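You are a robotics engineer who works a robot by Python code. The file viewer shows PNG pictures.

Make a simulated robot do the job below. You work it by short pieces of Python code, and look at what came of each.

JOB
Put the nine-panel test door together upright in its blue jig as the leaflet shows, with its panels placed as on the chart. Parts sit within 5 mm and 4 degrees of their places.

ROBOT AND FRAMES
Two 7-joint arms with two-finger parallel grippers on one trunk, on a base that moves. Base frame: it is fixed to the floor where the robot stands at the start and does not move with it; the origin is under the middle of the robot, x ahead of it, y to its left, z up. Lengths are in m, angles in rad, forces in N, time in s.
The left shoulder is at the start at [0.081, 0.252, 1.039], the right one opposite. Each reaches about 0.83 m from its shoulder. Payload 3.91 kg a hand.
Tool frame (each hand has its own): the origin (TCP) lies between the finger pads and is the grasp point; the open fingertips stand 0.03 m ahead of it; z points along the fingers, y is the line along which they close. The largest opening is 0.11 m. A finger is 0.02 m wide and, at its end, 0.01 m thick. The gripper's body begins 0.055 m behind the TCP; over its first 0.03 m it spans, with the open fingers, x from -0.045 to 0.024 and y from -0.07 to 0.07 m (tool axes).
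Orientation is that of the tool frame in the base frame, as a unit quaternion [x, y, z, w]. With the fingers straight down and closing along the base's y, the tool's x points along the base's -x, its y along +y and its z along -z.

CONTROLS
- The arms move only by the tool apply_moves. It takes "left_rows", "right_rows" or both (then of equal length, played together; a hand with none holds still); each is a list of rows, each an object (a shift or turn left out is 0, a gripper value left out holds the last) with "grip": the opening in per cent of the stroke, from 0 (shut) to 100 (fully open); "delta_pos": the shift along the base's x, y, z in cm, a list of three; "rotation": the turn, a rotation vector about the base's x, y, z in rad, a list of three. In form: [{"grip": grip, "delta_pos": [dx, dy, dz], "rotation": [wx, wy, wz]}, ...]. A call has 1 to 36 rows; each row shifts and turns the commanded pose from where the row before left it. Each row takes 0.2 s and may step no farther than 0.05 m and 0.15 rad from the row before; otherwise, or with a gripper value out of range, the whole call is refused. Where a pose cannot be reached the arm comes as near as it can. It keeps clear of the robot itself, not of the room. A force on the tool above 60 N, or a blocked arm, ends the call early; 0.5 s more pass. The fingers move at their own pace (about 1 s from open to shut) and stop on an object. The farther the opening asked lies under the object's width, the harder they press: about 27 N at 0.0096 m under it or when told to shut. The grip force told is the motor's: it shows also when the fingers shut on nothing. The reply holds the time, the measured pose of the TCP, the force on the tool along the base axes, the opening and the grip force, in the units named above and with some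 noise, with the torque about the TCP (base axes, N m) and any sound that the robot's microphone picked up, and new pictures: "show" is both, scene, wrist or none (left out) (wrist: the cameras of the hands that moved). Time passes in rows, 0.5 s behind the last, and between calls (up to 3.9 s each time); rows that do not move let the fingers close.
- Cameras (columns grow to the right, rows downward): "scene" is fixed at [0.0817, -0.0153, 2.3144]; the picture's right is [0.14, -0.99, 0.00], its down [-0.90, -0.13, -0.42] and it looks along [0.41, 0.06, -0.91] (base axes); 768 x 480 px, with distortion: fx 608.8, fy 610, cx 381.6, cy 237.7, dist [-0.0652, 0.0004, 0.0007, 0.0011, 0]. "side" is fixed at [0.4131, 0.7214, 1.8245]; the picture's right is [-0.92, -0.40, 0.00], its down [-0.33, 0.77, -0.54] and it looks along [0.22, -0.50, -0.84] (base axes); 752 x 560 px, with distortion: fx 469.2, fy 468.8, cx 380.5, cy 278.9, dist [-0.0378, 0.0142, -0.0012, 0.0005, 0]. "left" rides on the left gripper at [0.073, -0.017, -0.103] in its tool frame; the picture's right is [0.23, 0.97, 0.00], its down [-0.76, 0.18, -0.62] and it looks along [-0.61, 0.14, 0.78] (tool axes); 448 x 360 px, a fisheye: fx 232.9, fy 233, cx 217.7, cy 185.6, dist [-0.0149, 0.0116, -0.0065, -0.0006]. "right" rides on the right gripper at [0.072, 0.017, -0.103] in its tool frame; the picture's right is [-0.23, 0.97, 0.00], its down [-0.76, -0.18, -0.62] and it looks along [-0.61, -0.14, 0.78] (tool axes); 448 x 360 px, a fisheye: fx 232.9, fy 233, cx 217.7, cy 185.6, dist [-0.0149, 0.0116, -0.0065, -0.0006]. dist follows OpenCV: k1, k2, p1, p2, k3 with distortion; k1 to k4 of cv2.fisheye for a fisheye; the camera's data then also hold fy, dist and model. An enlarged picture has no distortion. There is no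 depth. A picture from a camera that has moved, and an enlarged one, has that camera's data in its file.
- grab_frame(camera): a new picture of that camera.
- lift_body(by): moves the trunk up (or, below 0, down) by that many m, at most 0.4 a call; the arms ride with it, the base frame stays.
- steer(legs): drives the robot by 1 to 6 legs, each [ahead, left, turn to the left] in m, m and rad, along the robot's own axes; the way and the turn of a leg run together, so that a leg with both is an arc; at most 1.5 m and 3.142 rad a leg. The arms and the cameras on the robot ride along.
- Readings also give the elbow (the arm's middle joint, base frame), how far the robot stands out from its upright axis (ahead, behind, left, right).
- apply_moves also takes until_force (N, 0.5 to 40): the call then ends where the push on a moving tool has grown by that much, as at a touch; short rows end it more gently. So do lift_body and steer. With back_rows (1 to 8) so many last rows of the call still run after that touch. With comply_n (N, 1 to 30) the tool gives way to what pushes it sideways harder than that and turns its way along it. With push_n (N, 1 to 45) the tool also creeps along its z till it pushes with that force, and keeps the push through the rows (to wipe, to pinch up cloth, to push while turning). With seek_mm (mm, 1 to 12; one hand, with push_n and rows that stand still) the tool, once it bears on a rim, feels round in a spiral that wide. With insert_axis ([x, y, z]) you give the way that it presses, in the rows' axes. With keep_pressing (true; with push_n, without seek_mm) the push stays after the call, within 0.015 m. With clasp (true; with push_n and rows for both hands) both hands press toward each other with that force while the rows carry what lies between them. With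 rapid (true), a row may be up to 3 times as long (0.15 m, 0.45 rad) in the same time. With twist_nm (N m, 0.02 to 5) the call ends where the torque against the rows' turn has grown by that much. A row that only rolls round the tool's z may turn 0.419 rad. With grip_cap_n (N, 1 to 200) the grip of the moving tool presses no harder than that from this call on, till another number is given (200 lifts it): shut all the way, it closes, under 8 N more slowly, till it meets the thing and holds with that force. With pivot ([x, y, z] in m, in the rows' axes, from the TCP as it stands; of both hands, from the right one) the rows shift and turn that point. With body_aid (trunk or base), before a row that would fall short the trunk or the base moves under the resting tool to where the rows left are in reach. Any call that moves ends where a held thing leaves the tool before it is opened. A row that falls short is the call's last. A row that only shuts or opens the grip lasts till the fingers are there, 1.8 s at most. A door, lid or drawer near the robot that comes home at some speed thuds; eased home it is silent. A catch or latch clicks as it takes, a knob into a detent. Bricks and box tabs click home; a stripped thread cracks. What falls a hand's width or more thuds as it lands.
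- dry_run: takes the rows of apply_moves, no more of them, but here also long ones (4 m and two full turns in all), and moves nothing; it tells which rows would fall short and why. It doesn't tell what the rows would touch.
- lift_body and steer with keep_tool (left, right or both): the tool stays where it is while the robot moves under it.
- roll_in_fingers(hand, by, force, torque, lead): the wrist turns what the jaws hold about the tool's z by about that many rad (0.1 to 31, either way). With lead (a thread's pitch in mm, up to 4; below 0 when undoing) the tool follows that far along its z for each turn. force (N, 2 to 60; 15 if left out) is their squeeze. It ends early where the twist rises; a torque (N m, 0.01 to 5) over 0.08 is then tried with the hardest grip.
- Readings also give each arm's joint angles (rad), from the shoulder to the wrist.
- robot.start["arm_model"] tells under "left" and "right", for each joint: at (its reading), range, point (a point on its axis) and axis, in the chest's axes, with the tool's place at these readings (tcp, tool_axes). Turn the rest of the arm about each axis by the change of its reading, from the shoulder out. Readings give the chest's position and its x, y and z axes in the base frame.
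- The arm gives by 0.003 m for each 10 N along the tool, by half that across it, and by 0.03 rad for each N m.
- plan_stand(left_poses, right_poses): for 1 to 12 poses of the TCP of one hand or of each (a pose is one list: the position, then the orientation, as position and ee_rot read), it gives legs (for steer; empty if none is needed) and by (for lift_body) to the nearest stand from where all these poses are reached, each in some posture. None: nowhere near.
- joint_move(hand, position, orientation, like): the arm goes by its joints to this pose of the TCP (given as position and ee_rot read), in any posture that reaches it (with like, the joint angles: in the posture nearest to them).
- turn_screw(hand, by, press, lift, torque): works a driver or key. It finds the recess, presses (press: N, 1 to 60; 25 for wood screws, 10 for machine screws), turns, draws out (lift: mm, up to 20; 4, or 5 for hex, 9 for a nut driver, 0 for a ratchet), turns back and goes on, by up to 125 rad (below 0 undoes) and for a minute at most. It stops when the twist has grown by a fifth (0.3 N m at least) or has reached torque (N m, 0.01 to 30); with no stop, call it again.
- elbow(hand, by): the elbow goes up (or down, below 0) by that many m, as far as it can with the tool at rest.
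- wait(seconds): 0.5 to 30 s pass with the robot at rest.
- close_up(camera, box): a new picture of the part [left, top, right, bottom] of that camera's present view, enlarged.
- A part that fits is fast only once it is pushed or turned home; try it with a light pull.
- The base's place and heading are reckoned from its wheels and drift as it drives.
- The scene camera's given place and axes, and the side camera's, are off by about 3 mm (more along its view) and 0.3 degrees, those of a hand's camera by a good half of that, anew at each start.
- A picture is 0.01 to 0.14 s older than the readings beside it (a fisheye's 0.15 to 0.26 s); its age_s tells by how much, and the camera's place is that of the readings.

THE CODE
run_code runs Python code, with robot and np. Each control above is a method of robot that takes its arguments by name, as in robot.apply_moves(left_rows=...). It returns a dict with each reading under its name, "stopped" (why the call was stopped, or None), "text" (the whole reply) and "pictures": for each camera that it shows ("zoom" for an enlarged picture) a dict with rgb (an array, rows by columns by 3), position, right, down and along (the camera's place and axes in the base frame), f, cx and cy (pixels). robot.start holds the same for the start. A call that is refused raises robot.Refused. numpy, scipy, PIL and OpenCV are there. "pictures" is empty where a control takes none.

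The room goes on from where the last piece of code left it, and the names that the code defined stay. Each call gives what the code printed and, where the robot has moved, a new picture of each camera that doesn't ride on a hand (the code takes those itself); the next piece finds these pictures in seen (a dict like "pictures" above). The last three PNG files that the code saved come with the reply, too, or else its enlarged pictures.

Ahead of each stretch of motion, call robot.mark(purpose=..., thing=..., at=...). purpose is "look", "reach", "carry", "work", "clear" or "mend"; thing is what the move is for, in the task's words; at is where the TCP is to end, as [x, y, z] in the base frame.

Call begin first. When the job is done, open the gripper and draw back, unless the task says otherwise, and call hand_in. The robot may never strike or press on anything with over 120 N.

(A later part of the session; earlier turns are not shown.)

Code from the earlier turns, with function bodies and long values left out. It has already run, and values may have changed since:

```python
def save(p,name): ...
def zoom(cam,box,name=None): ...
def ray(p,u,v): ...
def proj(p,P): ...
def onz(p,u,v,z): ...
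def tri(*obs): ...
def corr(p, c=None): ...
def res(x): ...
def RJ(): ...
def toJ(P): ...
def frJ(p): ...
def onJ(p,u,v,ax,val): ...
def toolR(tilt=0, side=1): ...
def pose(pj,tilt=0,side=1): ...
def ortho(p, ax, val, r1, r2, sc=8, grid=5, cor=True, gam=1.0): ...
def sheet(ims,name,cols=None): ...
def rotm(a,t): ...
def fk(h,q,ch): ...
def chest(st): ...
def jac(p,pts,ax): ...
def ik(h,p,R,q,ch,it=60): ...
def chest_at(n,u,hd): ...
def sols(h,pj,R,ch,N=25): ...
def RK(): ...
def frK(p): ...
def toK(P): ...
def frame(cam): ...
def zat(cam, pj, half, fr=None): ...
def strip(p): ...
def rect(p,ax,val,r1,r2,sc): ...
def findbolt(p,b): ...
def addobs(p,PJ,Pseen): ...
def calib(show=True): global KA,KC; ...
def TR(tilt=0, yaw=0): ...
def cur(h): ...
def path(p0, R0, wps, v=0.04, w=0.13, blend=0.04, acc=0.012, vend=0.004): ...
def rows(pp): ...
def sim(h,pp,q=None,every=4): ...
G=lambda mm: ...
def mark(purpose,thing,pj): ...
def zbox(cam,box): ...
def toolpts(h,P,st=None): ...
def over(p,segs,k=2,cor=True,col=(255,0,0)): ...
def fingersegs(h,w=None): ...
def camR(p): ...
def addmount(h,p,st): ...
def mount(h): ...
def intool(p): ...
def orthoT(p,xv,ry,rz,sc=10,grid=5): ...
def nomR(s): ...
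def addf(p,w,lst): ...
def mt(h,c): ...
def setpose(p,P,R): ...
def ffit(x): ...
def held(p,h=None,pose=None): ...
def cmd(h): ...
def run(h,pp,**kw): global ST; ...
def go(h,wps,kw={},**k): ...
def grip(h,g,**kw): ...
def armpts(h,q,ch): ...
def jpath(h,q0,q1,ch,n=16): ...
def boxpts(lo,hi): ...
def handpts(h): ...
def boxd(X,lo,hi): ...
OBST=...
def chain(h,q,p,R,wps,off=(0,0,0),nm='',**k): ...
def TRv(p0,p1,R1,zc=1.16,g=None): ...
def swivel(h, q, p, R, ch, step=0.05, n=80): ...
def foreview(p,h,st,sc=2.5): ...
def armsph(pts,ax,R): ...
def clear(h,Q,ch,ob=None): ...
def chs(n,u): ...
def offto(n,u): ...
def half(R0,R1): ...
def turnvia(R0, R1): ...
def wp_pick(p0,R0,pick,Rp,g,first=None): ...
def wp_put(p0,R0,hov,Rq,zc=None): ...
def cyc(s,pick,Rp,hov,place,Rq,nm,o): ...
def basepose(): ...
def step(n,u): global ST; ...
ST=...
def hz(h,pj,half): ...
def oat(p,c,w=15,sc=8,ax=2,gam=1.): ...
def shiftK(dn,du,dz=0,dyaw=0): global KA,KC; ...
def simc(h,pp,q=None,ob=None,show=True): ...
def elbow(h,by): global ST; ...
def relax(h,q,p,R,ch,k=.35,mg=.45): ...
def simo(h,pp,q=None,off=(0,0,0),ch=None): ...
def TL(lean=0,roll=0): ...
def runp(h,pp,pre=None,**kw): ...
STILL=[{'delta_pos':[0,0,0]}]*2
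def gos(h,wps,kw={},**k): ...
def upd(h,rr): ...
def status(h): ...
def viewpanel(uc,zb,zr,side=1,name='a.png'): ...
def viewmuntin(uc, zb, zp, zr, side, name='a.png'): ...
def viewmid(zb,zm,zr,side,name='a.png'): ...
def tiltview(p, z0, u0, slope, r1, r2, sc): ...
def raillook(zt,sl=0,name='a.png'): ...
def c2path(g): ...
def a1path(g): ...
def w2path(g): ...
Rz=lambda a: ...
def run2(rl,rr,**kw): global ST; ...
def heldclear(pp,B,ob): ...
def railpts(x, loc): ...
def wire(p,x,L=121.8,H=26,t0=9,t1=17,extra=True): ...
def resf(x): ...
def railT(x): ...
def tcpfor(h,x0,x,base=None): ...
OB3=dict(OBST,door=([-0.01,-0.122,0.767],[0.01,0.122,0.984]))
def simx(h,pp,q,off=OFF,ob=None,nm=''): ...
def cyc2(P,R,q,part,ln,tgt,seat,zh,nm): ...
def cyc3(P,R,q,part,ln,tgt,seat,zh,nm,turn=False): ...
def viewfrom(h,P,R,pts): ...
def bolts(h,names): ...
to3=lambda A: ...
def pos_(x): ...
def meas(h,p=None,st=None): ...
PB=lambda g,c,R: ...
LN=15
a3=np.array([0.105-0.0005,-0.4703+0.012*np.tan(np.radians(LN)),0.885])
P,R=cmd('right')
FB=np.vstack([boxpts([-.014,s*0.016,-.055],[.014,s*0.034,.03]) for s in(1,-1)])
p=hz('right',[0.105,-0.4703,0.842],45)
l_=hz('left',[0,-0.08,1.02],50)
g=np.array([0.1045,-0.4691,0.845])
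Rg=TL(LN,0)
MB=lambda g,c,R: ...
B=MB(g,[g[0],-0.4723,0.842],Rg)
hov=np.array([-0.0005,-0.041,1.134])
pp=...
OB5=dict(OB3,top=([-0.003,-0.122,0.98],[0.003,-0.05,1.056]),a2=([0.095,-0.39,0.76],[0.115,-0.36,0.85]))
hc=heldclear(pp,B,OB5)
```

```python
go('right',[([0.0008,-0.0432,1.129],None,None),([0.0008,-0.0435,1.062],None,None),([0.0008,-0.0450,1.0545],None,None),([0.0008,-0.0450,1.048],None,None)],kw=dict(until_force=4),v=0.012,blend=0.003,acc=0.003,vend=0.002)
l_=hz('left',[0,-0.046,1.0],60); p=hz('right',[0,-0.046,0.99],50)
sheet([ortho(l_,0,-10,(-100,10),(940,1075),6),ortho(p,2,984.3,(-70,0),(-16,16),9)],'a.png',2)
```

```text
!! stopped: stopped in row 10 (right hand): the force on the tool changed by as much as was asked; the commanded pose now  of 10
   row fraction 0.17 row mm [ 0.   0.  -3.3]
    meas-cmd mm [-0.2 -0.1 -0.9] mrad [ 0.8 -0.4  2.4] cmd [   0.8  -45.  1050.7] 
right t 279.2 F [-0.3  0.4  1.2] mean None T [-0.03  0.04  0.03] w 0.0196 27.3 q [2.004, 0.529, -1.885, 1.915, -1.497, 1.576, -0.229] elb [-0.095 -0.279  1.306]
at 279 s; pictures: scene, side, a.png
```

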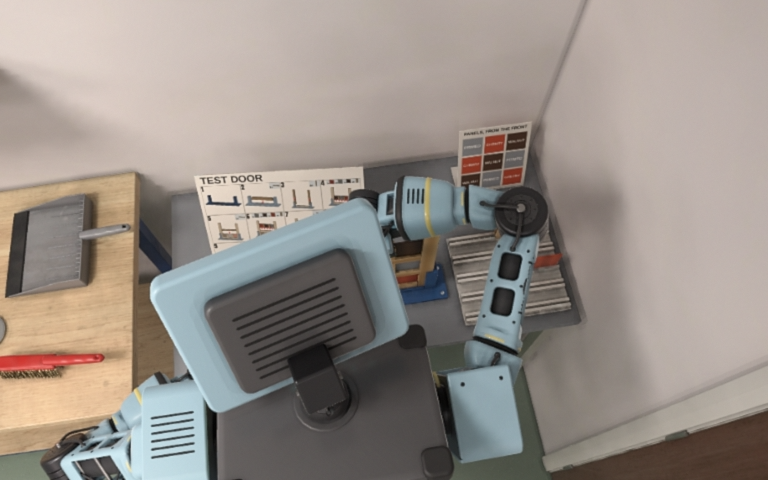

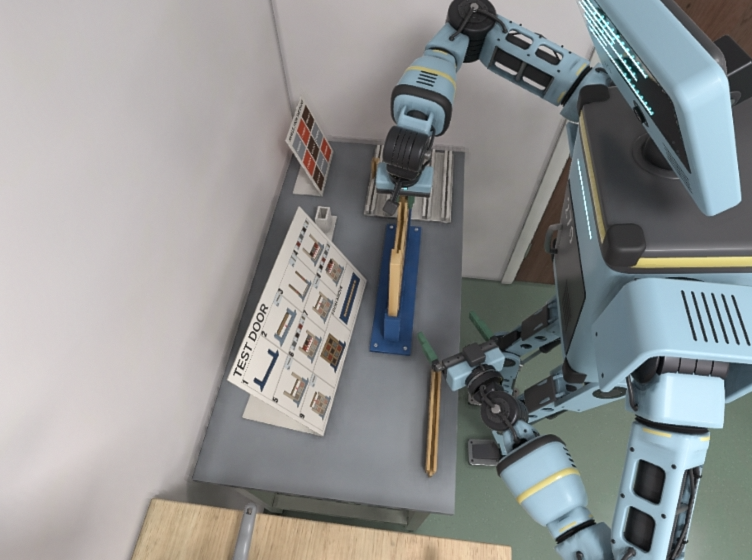

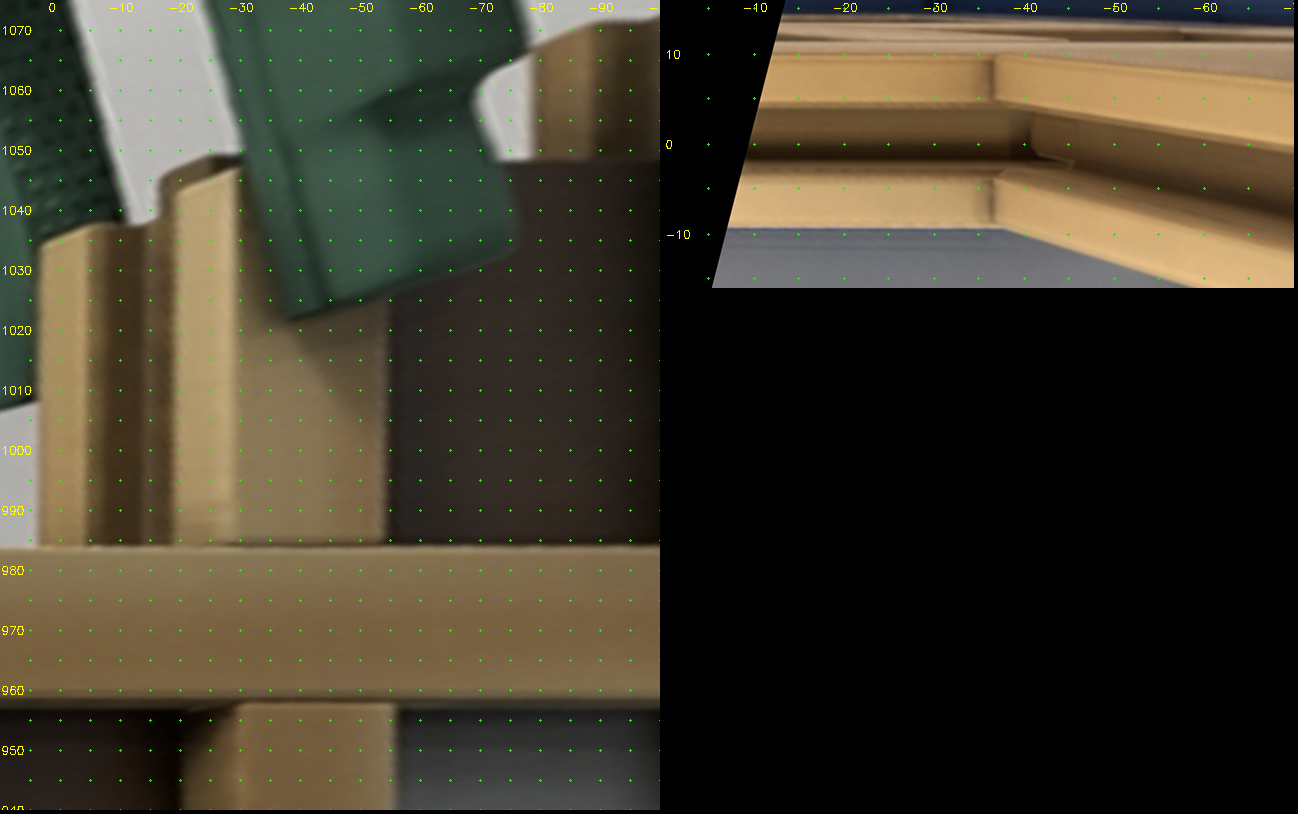

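```python
LN=6
p3=np.array([-0.005,-0.3753-0.002+0.012*np.tan(np.radians(LN)),0.885])
P,R=cmd('right')
pp=path(P,R,[([0.0005,-0.045,1.14],R,None),([0.0,-0.26,1.14],None,G(32)),(p3+[0,0,.08],TL(LN,0),None),(p3,None,None)],v=0.045,blend=0.05)
simc('right',pp); hc=heldclear(pp,FB,OBST); print(hc); print([(p[0]*1000).round(0).tolist() for p in pp[:8]])
assert hc['stR']>=12
mark('reach','primed panel for the top row (left)',p3-[0,0,.042])
run('right',[{'grip':G(42)}]+rows(pp)+STILL[:1])
p=hz('right',[-0.005,-0.365,0.843],70); l_=hz('left',[0,-0.06,1.0],60)
sheet([ortho(p,2,843,(-427,-327),(-25,15),9),p['rgb'],ortho(l_,0,-10,(-160,10),(940,1090),5)],'a.png',2)
```

```text
n 16 q [ 1.74  1.25 -2.06  1.66 -1.74  1.11 -1.09] elb [-0.26 -0.44  1.23] err 0.000 {'stL': (122, 55), 'stR': (109, 57), 'wall': (47, 135)} end {'stL': (422, 384), 'stR': (141, 103), 'wall': (54, 135)}
{'stL': 140, 'stR': 24, 'wall': 157}
[[1.0, -45.0, 1051.0], [1.0, -45.0, 1063.0], [1.0, -45.0, 1091.0], [1.0, -57.0, 1129.0], [0.0, -97.0, 1140.0], [0.0, -140.0, 1140.0], [0.0, -182.0, 1140.0], [0.0, -225.0, 1139.0]]
    meas-cmd mm [-0.3  0.2 -0.2] mrad [0.3 0.2 3. ] cmd [  -5. -376.  885.] 
right t 283.4 F [-0.3  0.2 -0.3] mean None T [-0.   -0.01  0.  ] w 0.0312 0.0 q [1.712, 1.239, -2.035, 1.655, -1.738, 1.112, -1.089] elb [-0.257 -0.438  1.226]
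at 283 s; pictures: scene, side, a.png
```

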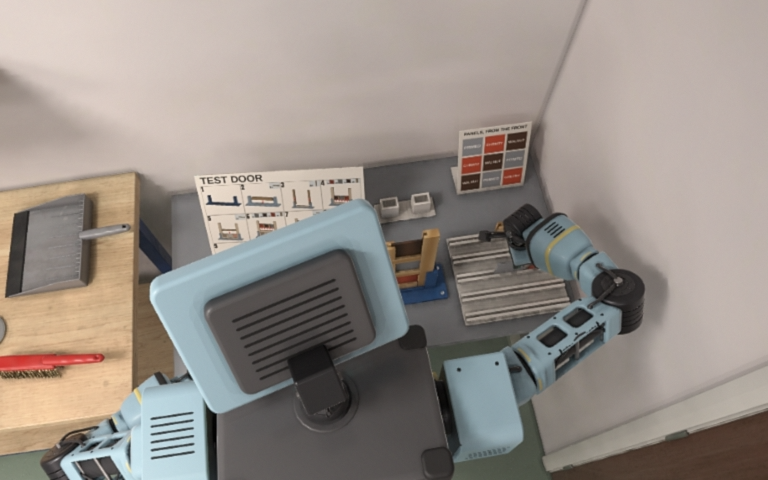

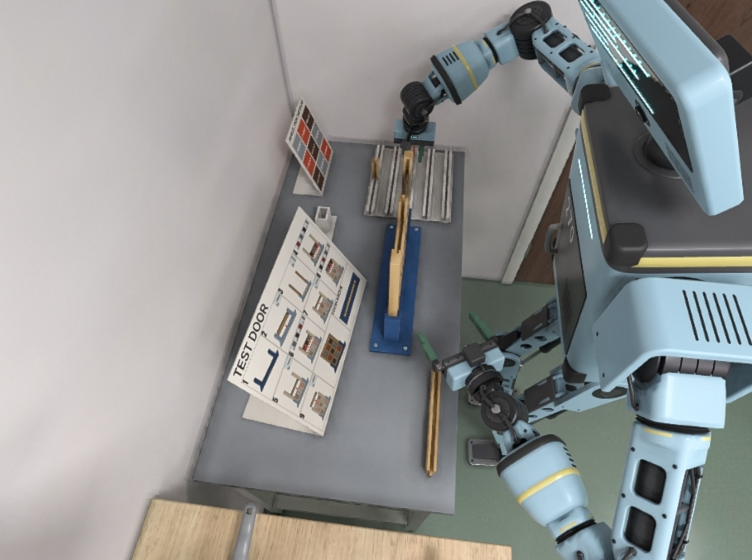

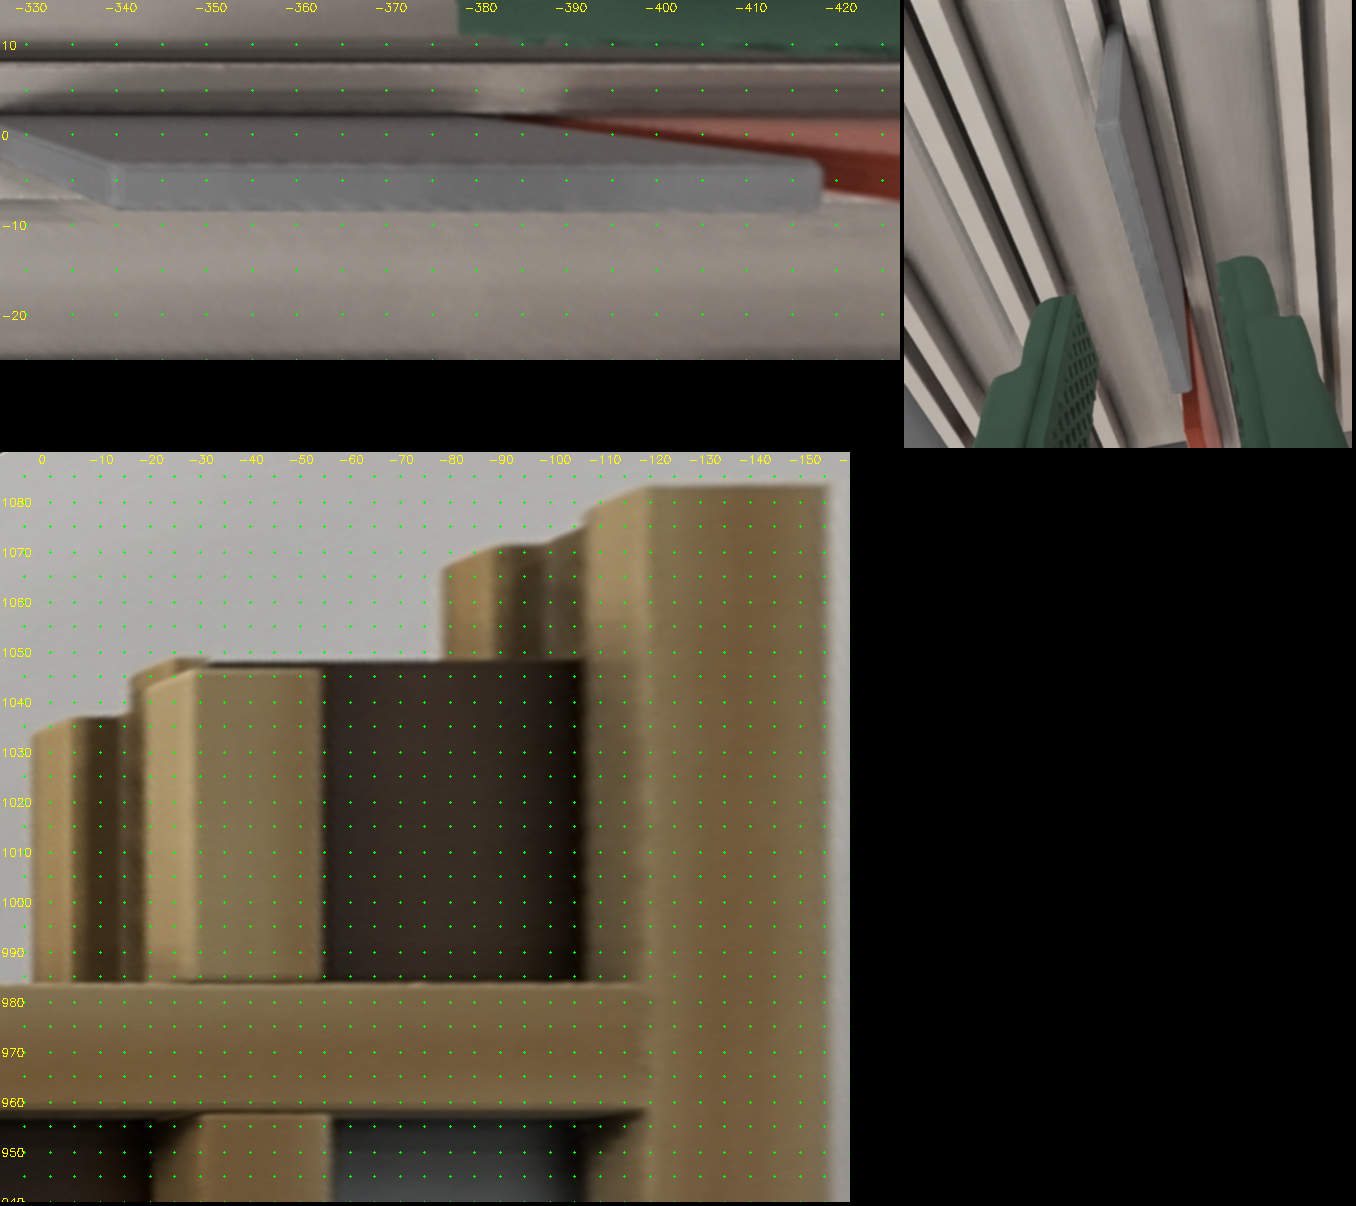

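```python
g=np.array([-0.0057,-0.3778,0.843]); Rg=TL(LN,0)
go('right',[(g,None,None)],v=0.025)
grip('right',0)
assert 0.003<ST['right_gripper_width']<0.007
B=PB(g,[g[0],-0.3791,0.843],Rg)
hov=np.array([0.0008,0.0755,1.073])
pp=path(g,Rg,[(g+[0,0,.06],None,None),([-0.002,-0.285,1.19],None,None),([0.0008,-0.07,1.195],None,None),([0.0008,0.06,1.17],None,None),([0.0008,0.069,1.11],None,None),(hov,None,None)],v=0.045,blend=0.05)
OB5=dict(OB3,top=([-0.01,-0.122,0.98],[0.01,-0.03,1.056]),c3=([-0.008,-0.512,0.76],[-0.002,-0.432,0.843]))
simc('right',pp); hc=heldclear(pp,B,OB5); print(hc); assert hc['stR']>20
mark('carry','primed panel for the top row (left)',[0,0.089,1.053])
run('right',rows(pp)+STILL)
p=hz('right',[0,0.115,1.03],75); p2=hz('right',[0,0.09,0.99],60); l_=hz('left',[0,0.08,1.02],70)
sheet([ortho(p2,2,984,(55,135),(-16,16),9,gam=.7),ortho(p2,2,994,(55,135),(-16,16),9,gam=.7),ortho(p,2,1083.5,(80,160),(-16,16),9,gam=.7),ortho(p,2,1073.5,(80,160),(-16,16),9,gam=.7),ortho(l_,0,-3,(20,140),(975,1090),5),p['rgb']],'a.png',2)
```

```text
meas-cmd mm [-0.2  0.4  0.7] mrad [0.3 0.2 3. ] cmd [  -5.7 -377.8  843. ] 
right t 284.3 F [-0.5 -0.2 -0.1] mean None T [-0.    0.02 -0.02] w 0.0312 0.1 q [1.665, 1.182, -2.101, 1.585, -1.738, 0.995, -1.079] elb [-0.244 -0.427  1.213]
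    meas-cmd mm [-0.1  0.4  0.7] mrad [0.3 0.2 3. ] cmd [  -5.7 -377.8  843. ] 
right t 285.0 F [ 0.9 -0.2  0.8] mean [-0.33, 0.24, 0.08] T [-0.05 -0.   -0.01] w 0.0053 26.6 q [1.665, 1.182, -2.101, 1.585, -1.738, 0.995, -1.079] elb [-0.244 -0.427  1.213]
  n 21 q [ 2.14  0.25 -1.95  1.77 -1.27  1.34 -0.17] elb [-0.08 -0.19  1.35] err 0.000 {'stL': (89, 44), 'stR': (137, 76), 'wall': (47, 134)} end {'stL': (89, 44), 'stR': (181, 165), 'wall': (299, 587)}
{'stL': 7, 'stR': 28, 'wall': 131, 'door': 9, 'top': 44, 'c3': 12}
    meas-cmd mm [-1.1  0.1  0.3] mrad [ 1.5 -1.4  3.1] cmd [   0.8   75.5 1073. ] 
right t 289.7 F [ 0.3  0.3 -0.4] mean [0.18, 0.31, -0.68] T [0.   0.04 0.01] w 0.0053 27.1 q [2.018, 0.274, -1.819, 1.744, -1.368, 1.459, -0.155] elb [-0.071 -0.192  1.321]
at 290 s; pictures: scene, side, a.png
```

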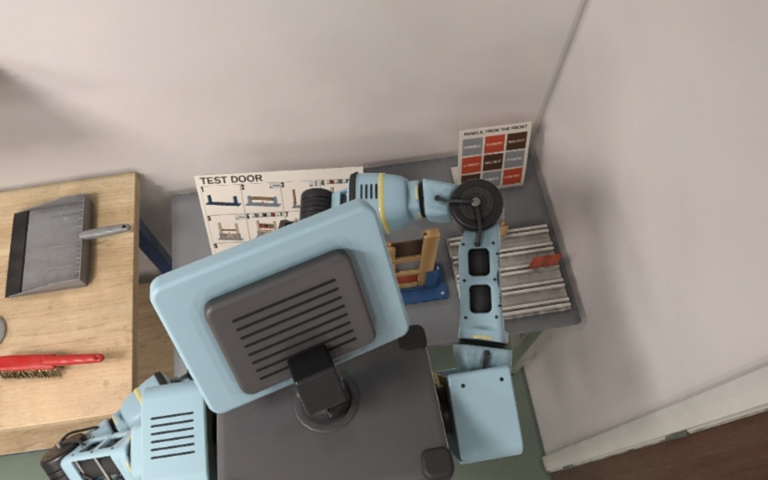

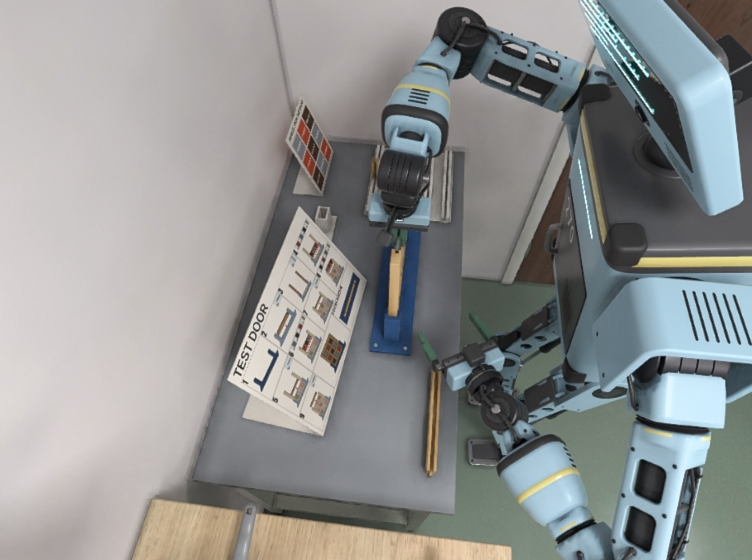

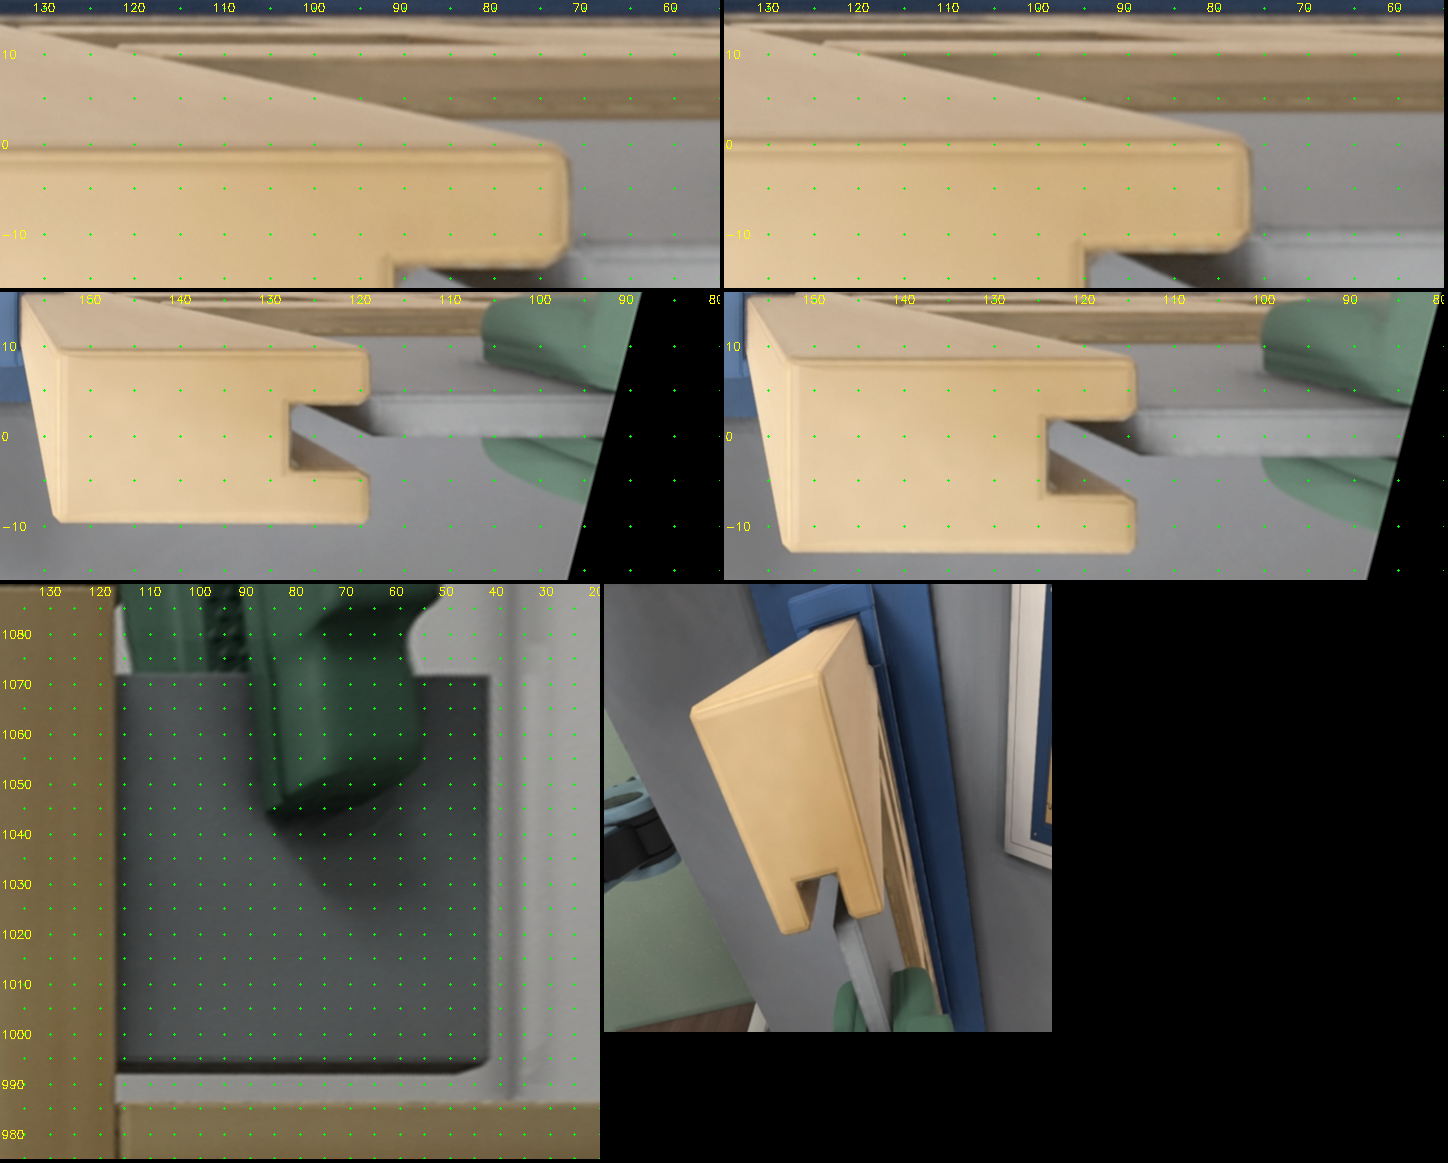

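```python
go('right',[([0.0001,0.0755,1.068],None,None),([0.0001,0.0755,1.0568],None,None),([0.0001,0.0882,1.0568],None,None),([0.0001,0.0882,1.051],None,None)],kw=dict(until_force=4),v=0.008,blend=0.002,acc=0.003,vend=0.002)
p=hz('right',[0,0.115,1.05],75); l_=hz('left',[0,0.08,1.02],75)
sheet([ortho(p,2,1054,(80,160),(-16,16),9,gam=.7),ortho(l_,0,-3,(20,140),(940,1090),5)],'a.png',2)
```

```text
!! stopped: stopped in row 6 (right hand): the force on the tool changed by as much as was asked; the commanded pose now l of 6
   row fraction 0.03 row mm [ 0.  0. -3.]
    meas-cmd mm [ 0.3  0.8 -0.3] mrad [0.3 0.2 3. ] cmd [   0.1   88.2 1053.9] 
right t 291.9 F [-0.4 -0.9  0.5] mean None T [-0.02 -0.02  0.  ] w 0.0053 26.8 q [1.981, 0.232, -1.833, 1.717, -1.396, 1.438, -0.138] elb [-0.063 -0.181  1.312]
at 292 s; pictures: scene, side, a.png
```

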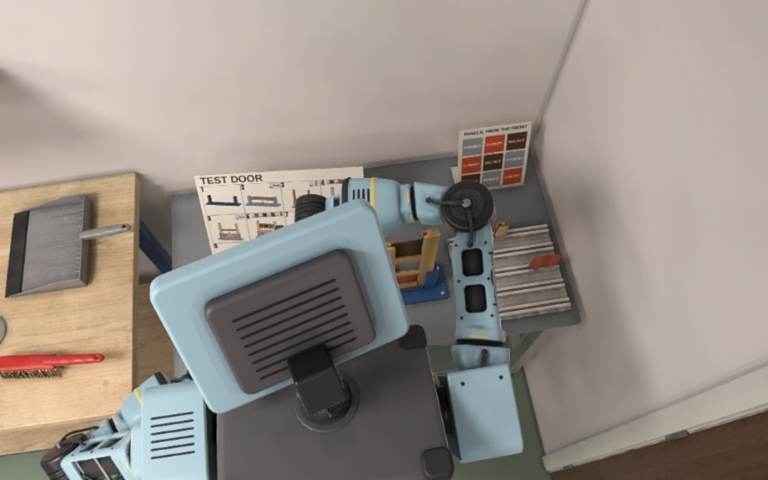

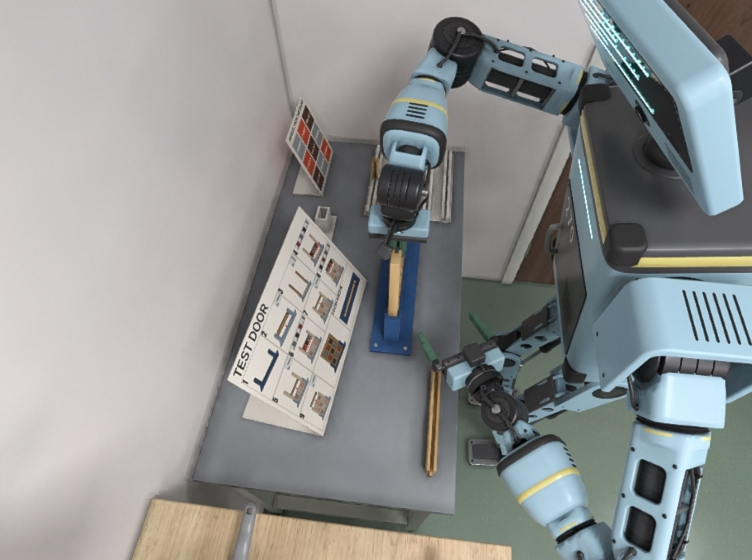

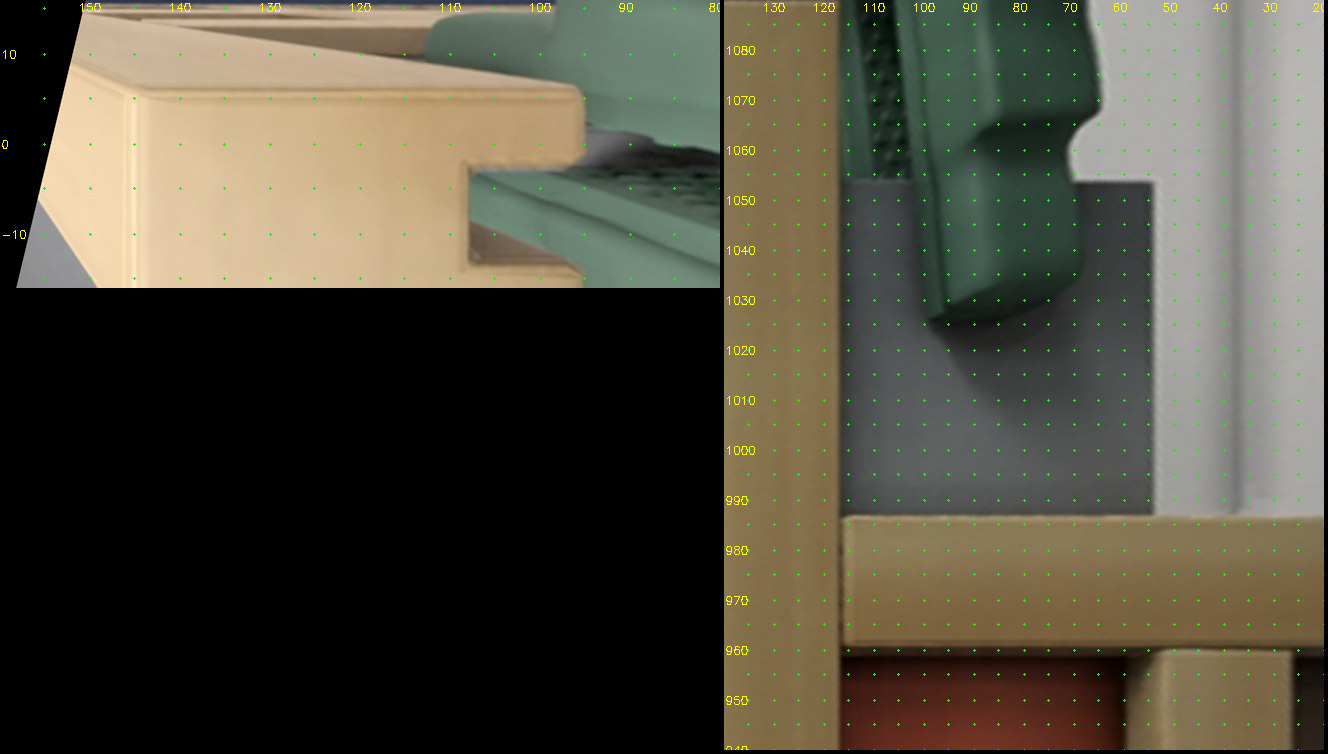

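```python
LN=6
a2=np.array([0.1045,-0.375-0.002+0.012*np.tan(np.radians(LN)),0.885])
P,R=cmd('right')
pp=path(P,R,[([0.0,0.086,1.125],R,None),([0.0,-0.10,1.145],None,G(38)),([0.02,-0.26,1.14],None,None),(a2+[0,0,.07],TL(LN,0),None),(a2,None,None)],v=0.045,blend=0.04)
OB5=dict(OBST,top=([-0.01,-0.122,0.98],[0.01,-0.03,1.056]))
simc('right',pp); hc=heldclear(pp[3:],FB,OB5); print(hc); print([(p[0]*1000).round(0).tolist() for p in pp[:8]])
assert hc['stR']>=12
mark('reach','muntin for the top row (left)',a2-[0,0,.04])
run('right',[{'grip':G(32)}]+rows(pp)+STILL[:1])
p=hz('right',[0.105,-0.376,0.842],45); l_=hz('left',[0,0.04,1.02],90)
sheet([oat(p,[0.105,-0.376,0.842],25,9),p['rgb'],ortho(l_,0,-3,(-130,140),(975,1090),3.5)],'a.png')
```

```text
n 19 q [ 1.67  0.92 -2.    1.15 -1.52  1.12 -1.32] elb [-0.17 -0.38  1.21] err 0.000 {'stL': (67, 22), 'stR': (141, 82), 'wall': (75, 136)} end {'stL': (429, 395), 'stR': (151, 138), 'wall': (107, 136)}
{'stL': 50, 'stR': 28, 'wall': 158, 'top': 52}
[[0.0, 88.0, 1054.0], [0.0, 88.0, 1066.0], [0.0, 87.0, 1095.0], [0.0, 63.0, 1126.0], [0.0, 20.0, 1132.0], [0.0, -23.0, 1137.0], [0.0, -66.0, 1141.0], [2.0, -109.0, 1144.0]]
    meas-cmd mm [-0.3 -0.6 -1.4] mrad [0.3 0.3 4.6] cmd [ 104.5 -375.7  885. ] 
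right t 296.5 F [ 1.2 -1.  -0.1] mean None T [0.01 0.02 0.02] w 0.0381 0.0 q [1.641, 0.923, -1.946, 1.152, -1.55, 1.136, -1.314] elb [-0.171 -0.379  1.204]
at 296 s; pictures: scene, side, a.png
```

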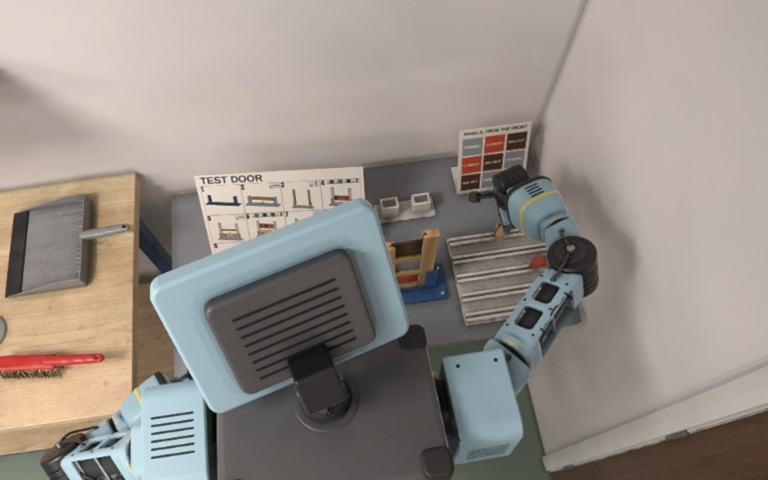

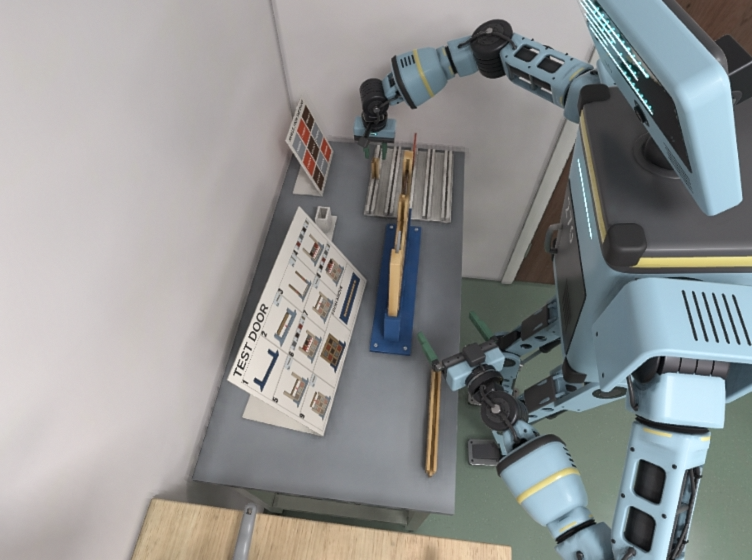

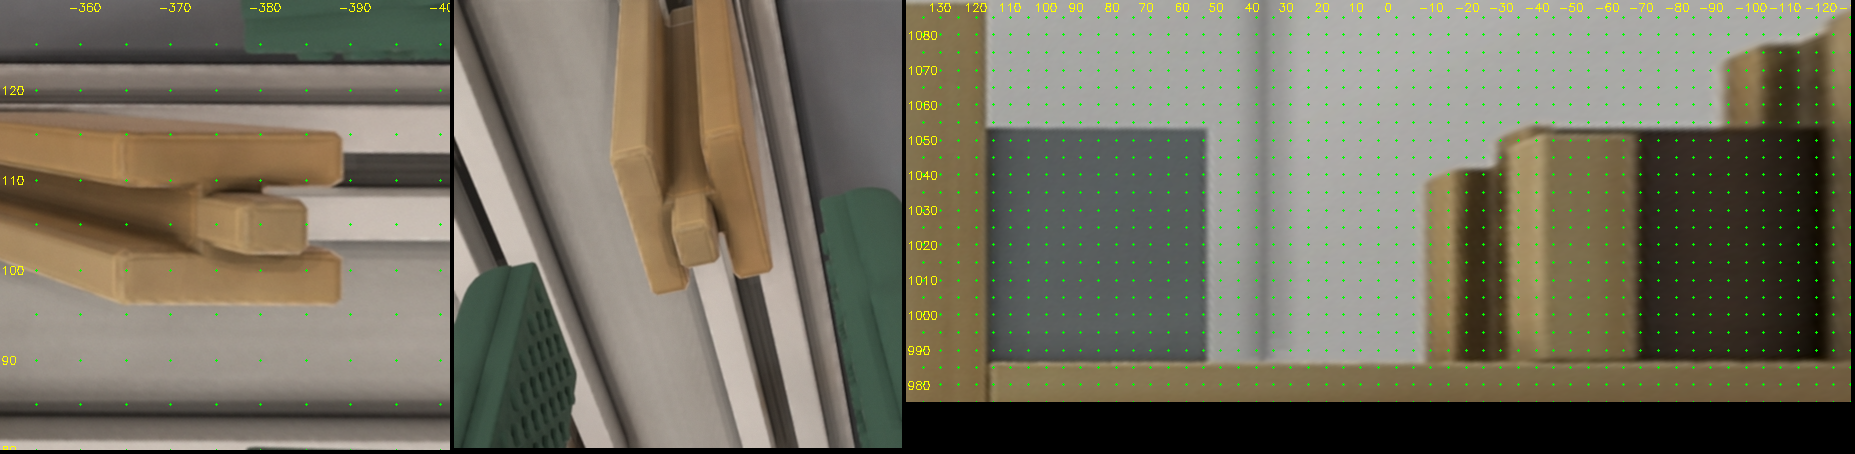

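```python
g=np.array([0.1058,-0.3751,0.845]); Rg=TL(LN,0)
go('right',[(g,None,None)],v=0.025)
grip('right',0)
assert 0.016<ST['right_gripper_width']<0.022
B=MB(g,[g[0],-0.3764,0.842],Rg)
hov=np.array([0.0003,0.0418,1.133])
pp=path(g,Rg,[(g+[0,0,.06],None,None),([0.02,-0.26,1.188],None,None),([0.0003,-0.08,1.19],None,None),(hov+[0,0,.035],None,None),(hov,None,None)],v=0.045,blend=0.04)
OB5=dict(OB3,top=([-0.01,-0.122,0.98],[0.01,-0.03,1.056]),topL=([-0.003,0.05,0.98],[0.003,0.125,1.055]))
simc('right',pp); hc=heldclear(pp,B,OB5); print(hc); assert hc['stR']>20
mark('carry','muntin for the top row (left)',[0,0.044,1.05])
run('right',rows(pp)+STILL)
viewmuntin(42,1066.5,1053.5,984,1)
```

```text
meas-cmd mm [0.3 1.5 0.1] mrad [ 1.5 -1.4  3.1] cmd [ 105.8 -375.1  845. ] 
right t 297.5 F [-0.1  0.4  0.1] mean None T [0.03 0.01 0.01] w 0.0381 0.1 q [1.552, 0.869, -1.937, 1.058, -1.539, 1.068, -1.342] elb [-0.16  -0.366  1.183]
    meas-cmd mm [-0.3 -0.6 -0.4] mrad [ 1.5 -1.4  3.1] cmd [ 105.8 -375.1  845. ] 
right t 298.3 F [-0.2  0.4  0.3] mean [-0.28, 0.17, 0.15] T [-0.01 -0.02  0.  ] w 0.0197 27.1 q [1.552, 0.869, -1.937, 1.058, -1.538, 1.068, -1.344] elb [-0.161 -0.37   1.183]
  n 19 q [ 2.25  0.36 -1.92  1.81 -1.18  1.43 -0.25] elb [-0.1  -0.22  1.38] err 0.000 {'stL': (156, 113), 'stR': (140, 82), 'wall': (75, 136)} end {'stL': (156, 113), 'stR': (213, 165), 'wall': (266, 553)}
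{'stL': 68, 'stR': 30, 'wall': 161, 'door': 74, 'top': 49, 'topL': 7}
    meas-cmd mm [-2.1  0.5 -1.1] mrad [ 1.5 -1.4  3.1] cmd [   0.3   41.8 1133. ] 
right t 302.7 F [ 0.6 -0.2 -0.4] mean [0.21, -0.25, -0.42] T [-0.01  0.01  0.01] w 0.0196 27.4 q [2.135, 0.377, -1.775, 1.792, -1.269, 1.539, -0.211] elb [-0.09  -0.226  1.352]
at 303 s; pictures: scene, side, a.png
```

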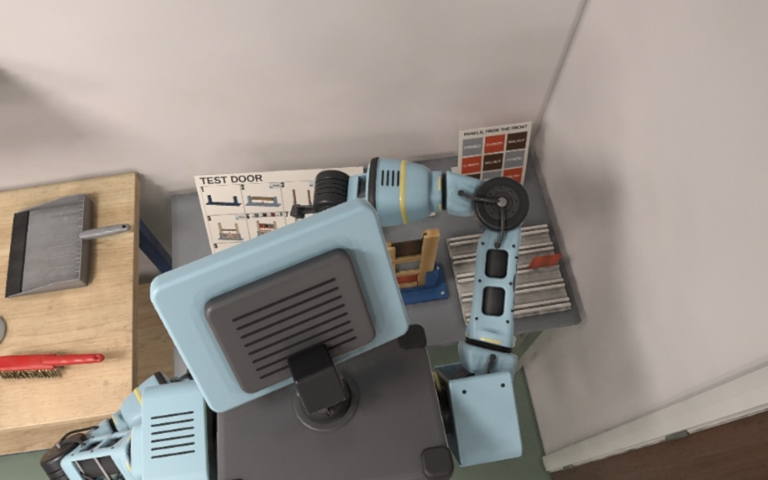

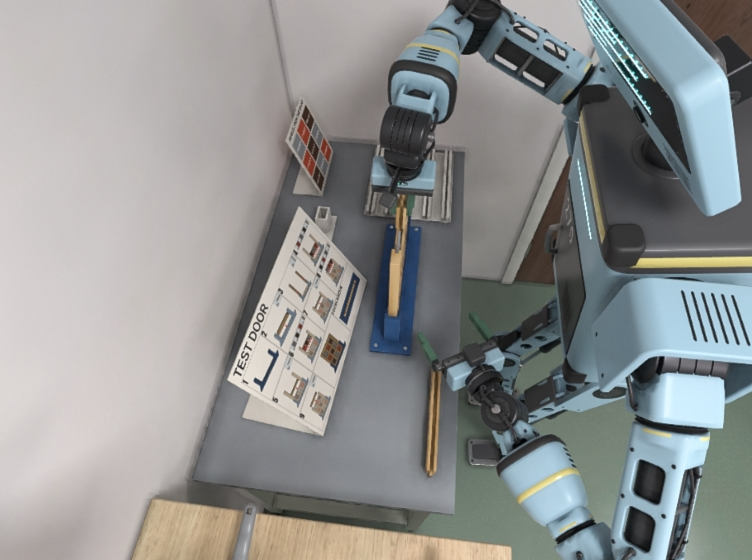

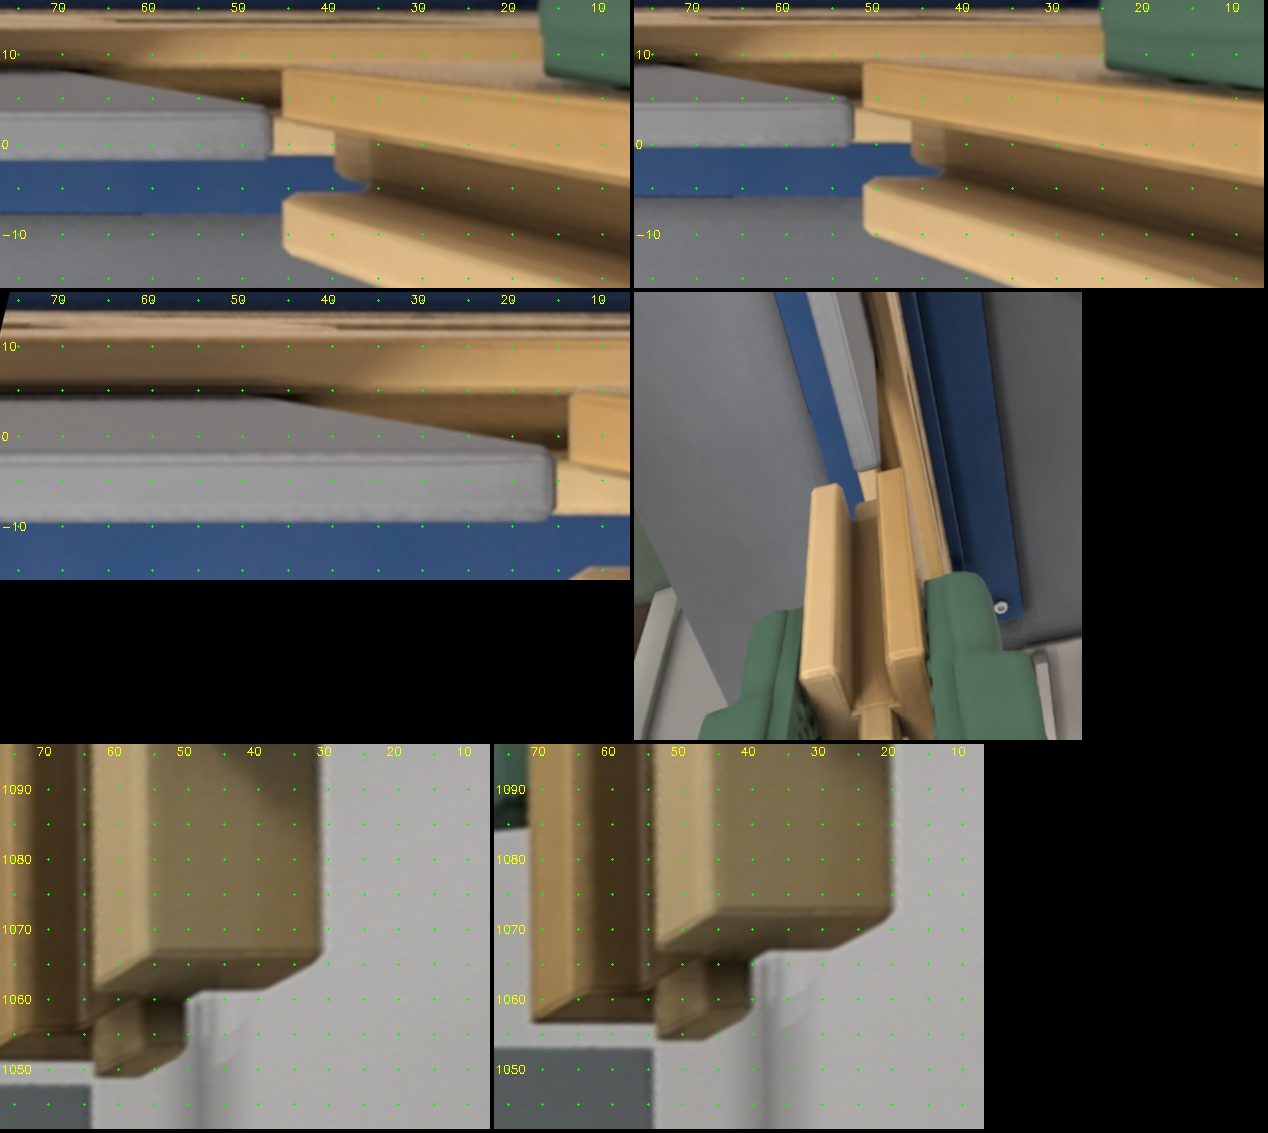

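```python
go('right',[([0.0012,0.0438,1.128],None,None),([0.0012,0.0440,1.062],None,None),([0.0012,0.0454,1.0545],None,None),([0.0012,0.0454,1.048],None,None)],kw=dict(until_force=4),v=0.012,blend=0.003,acc=0.003,vend=0.002)
l_=hz('left',[0,0.02,1.0],80)
sheet([ortho(l_,0,-10,(-70,80),(940,1075),7)],'a.png',2)
```

```text
!! stopped: stopped in row 10 (right hand): the force on the tool changed by as much as was asked; the commanded pose now  of 10
   row fraction 0.1 row mm [ 0.   0.  -3.2]
    meas-cmd mm [-1.5 -1.2 -0.9] mrad [ 1.5 -1.3  4.7] cmd [   1.2   45.4 1050.9] 
right t 306.9 F [-0.6  0.1  0.3] mean None T [-0.01  0.03 -0.01] w 0.0196 27.3 q [2.0, 0.354, -1.855, 1.81, -1.417, 1.428, -0.168] elb [-0.076 -0.22   1.309]
at 307 s; pictures: scene, side, a.png
```

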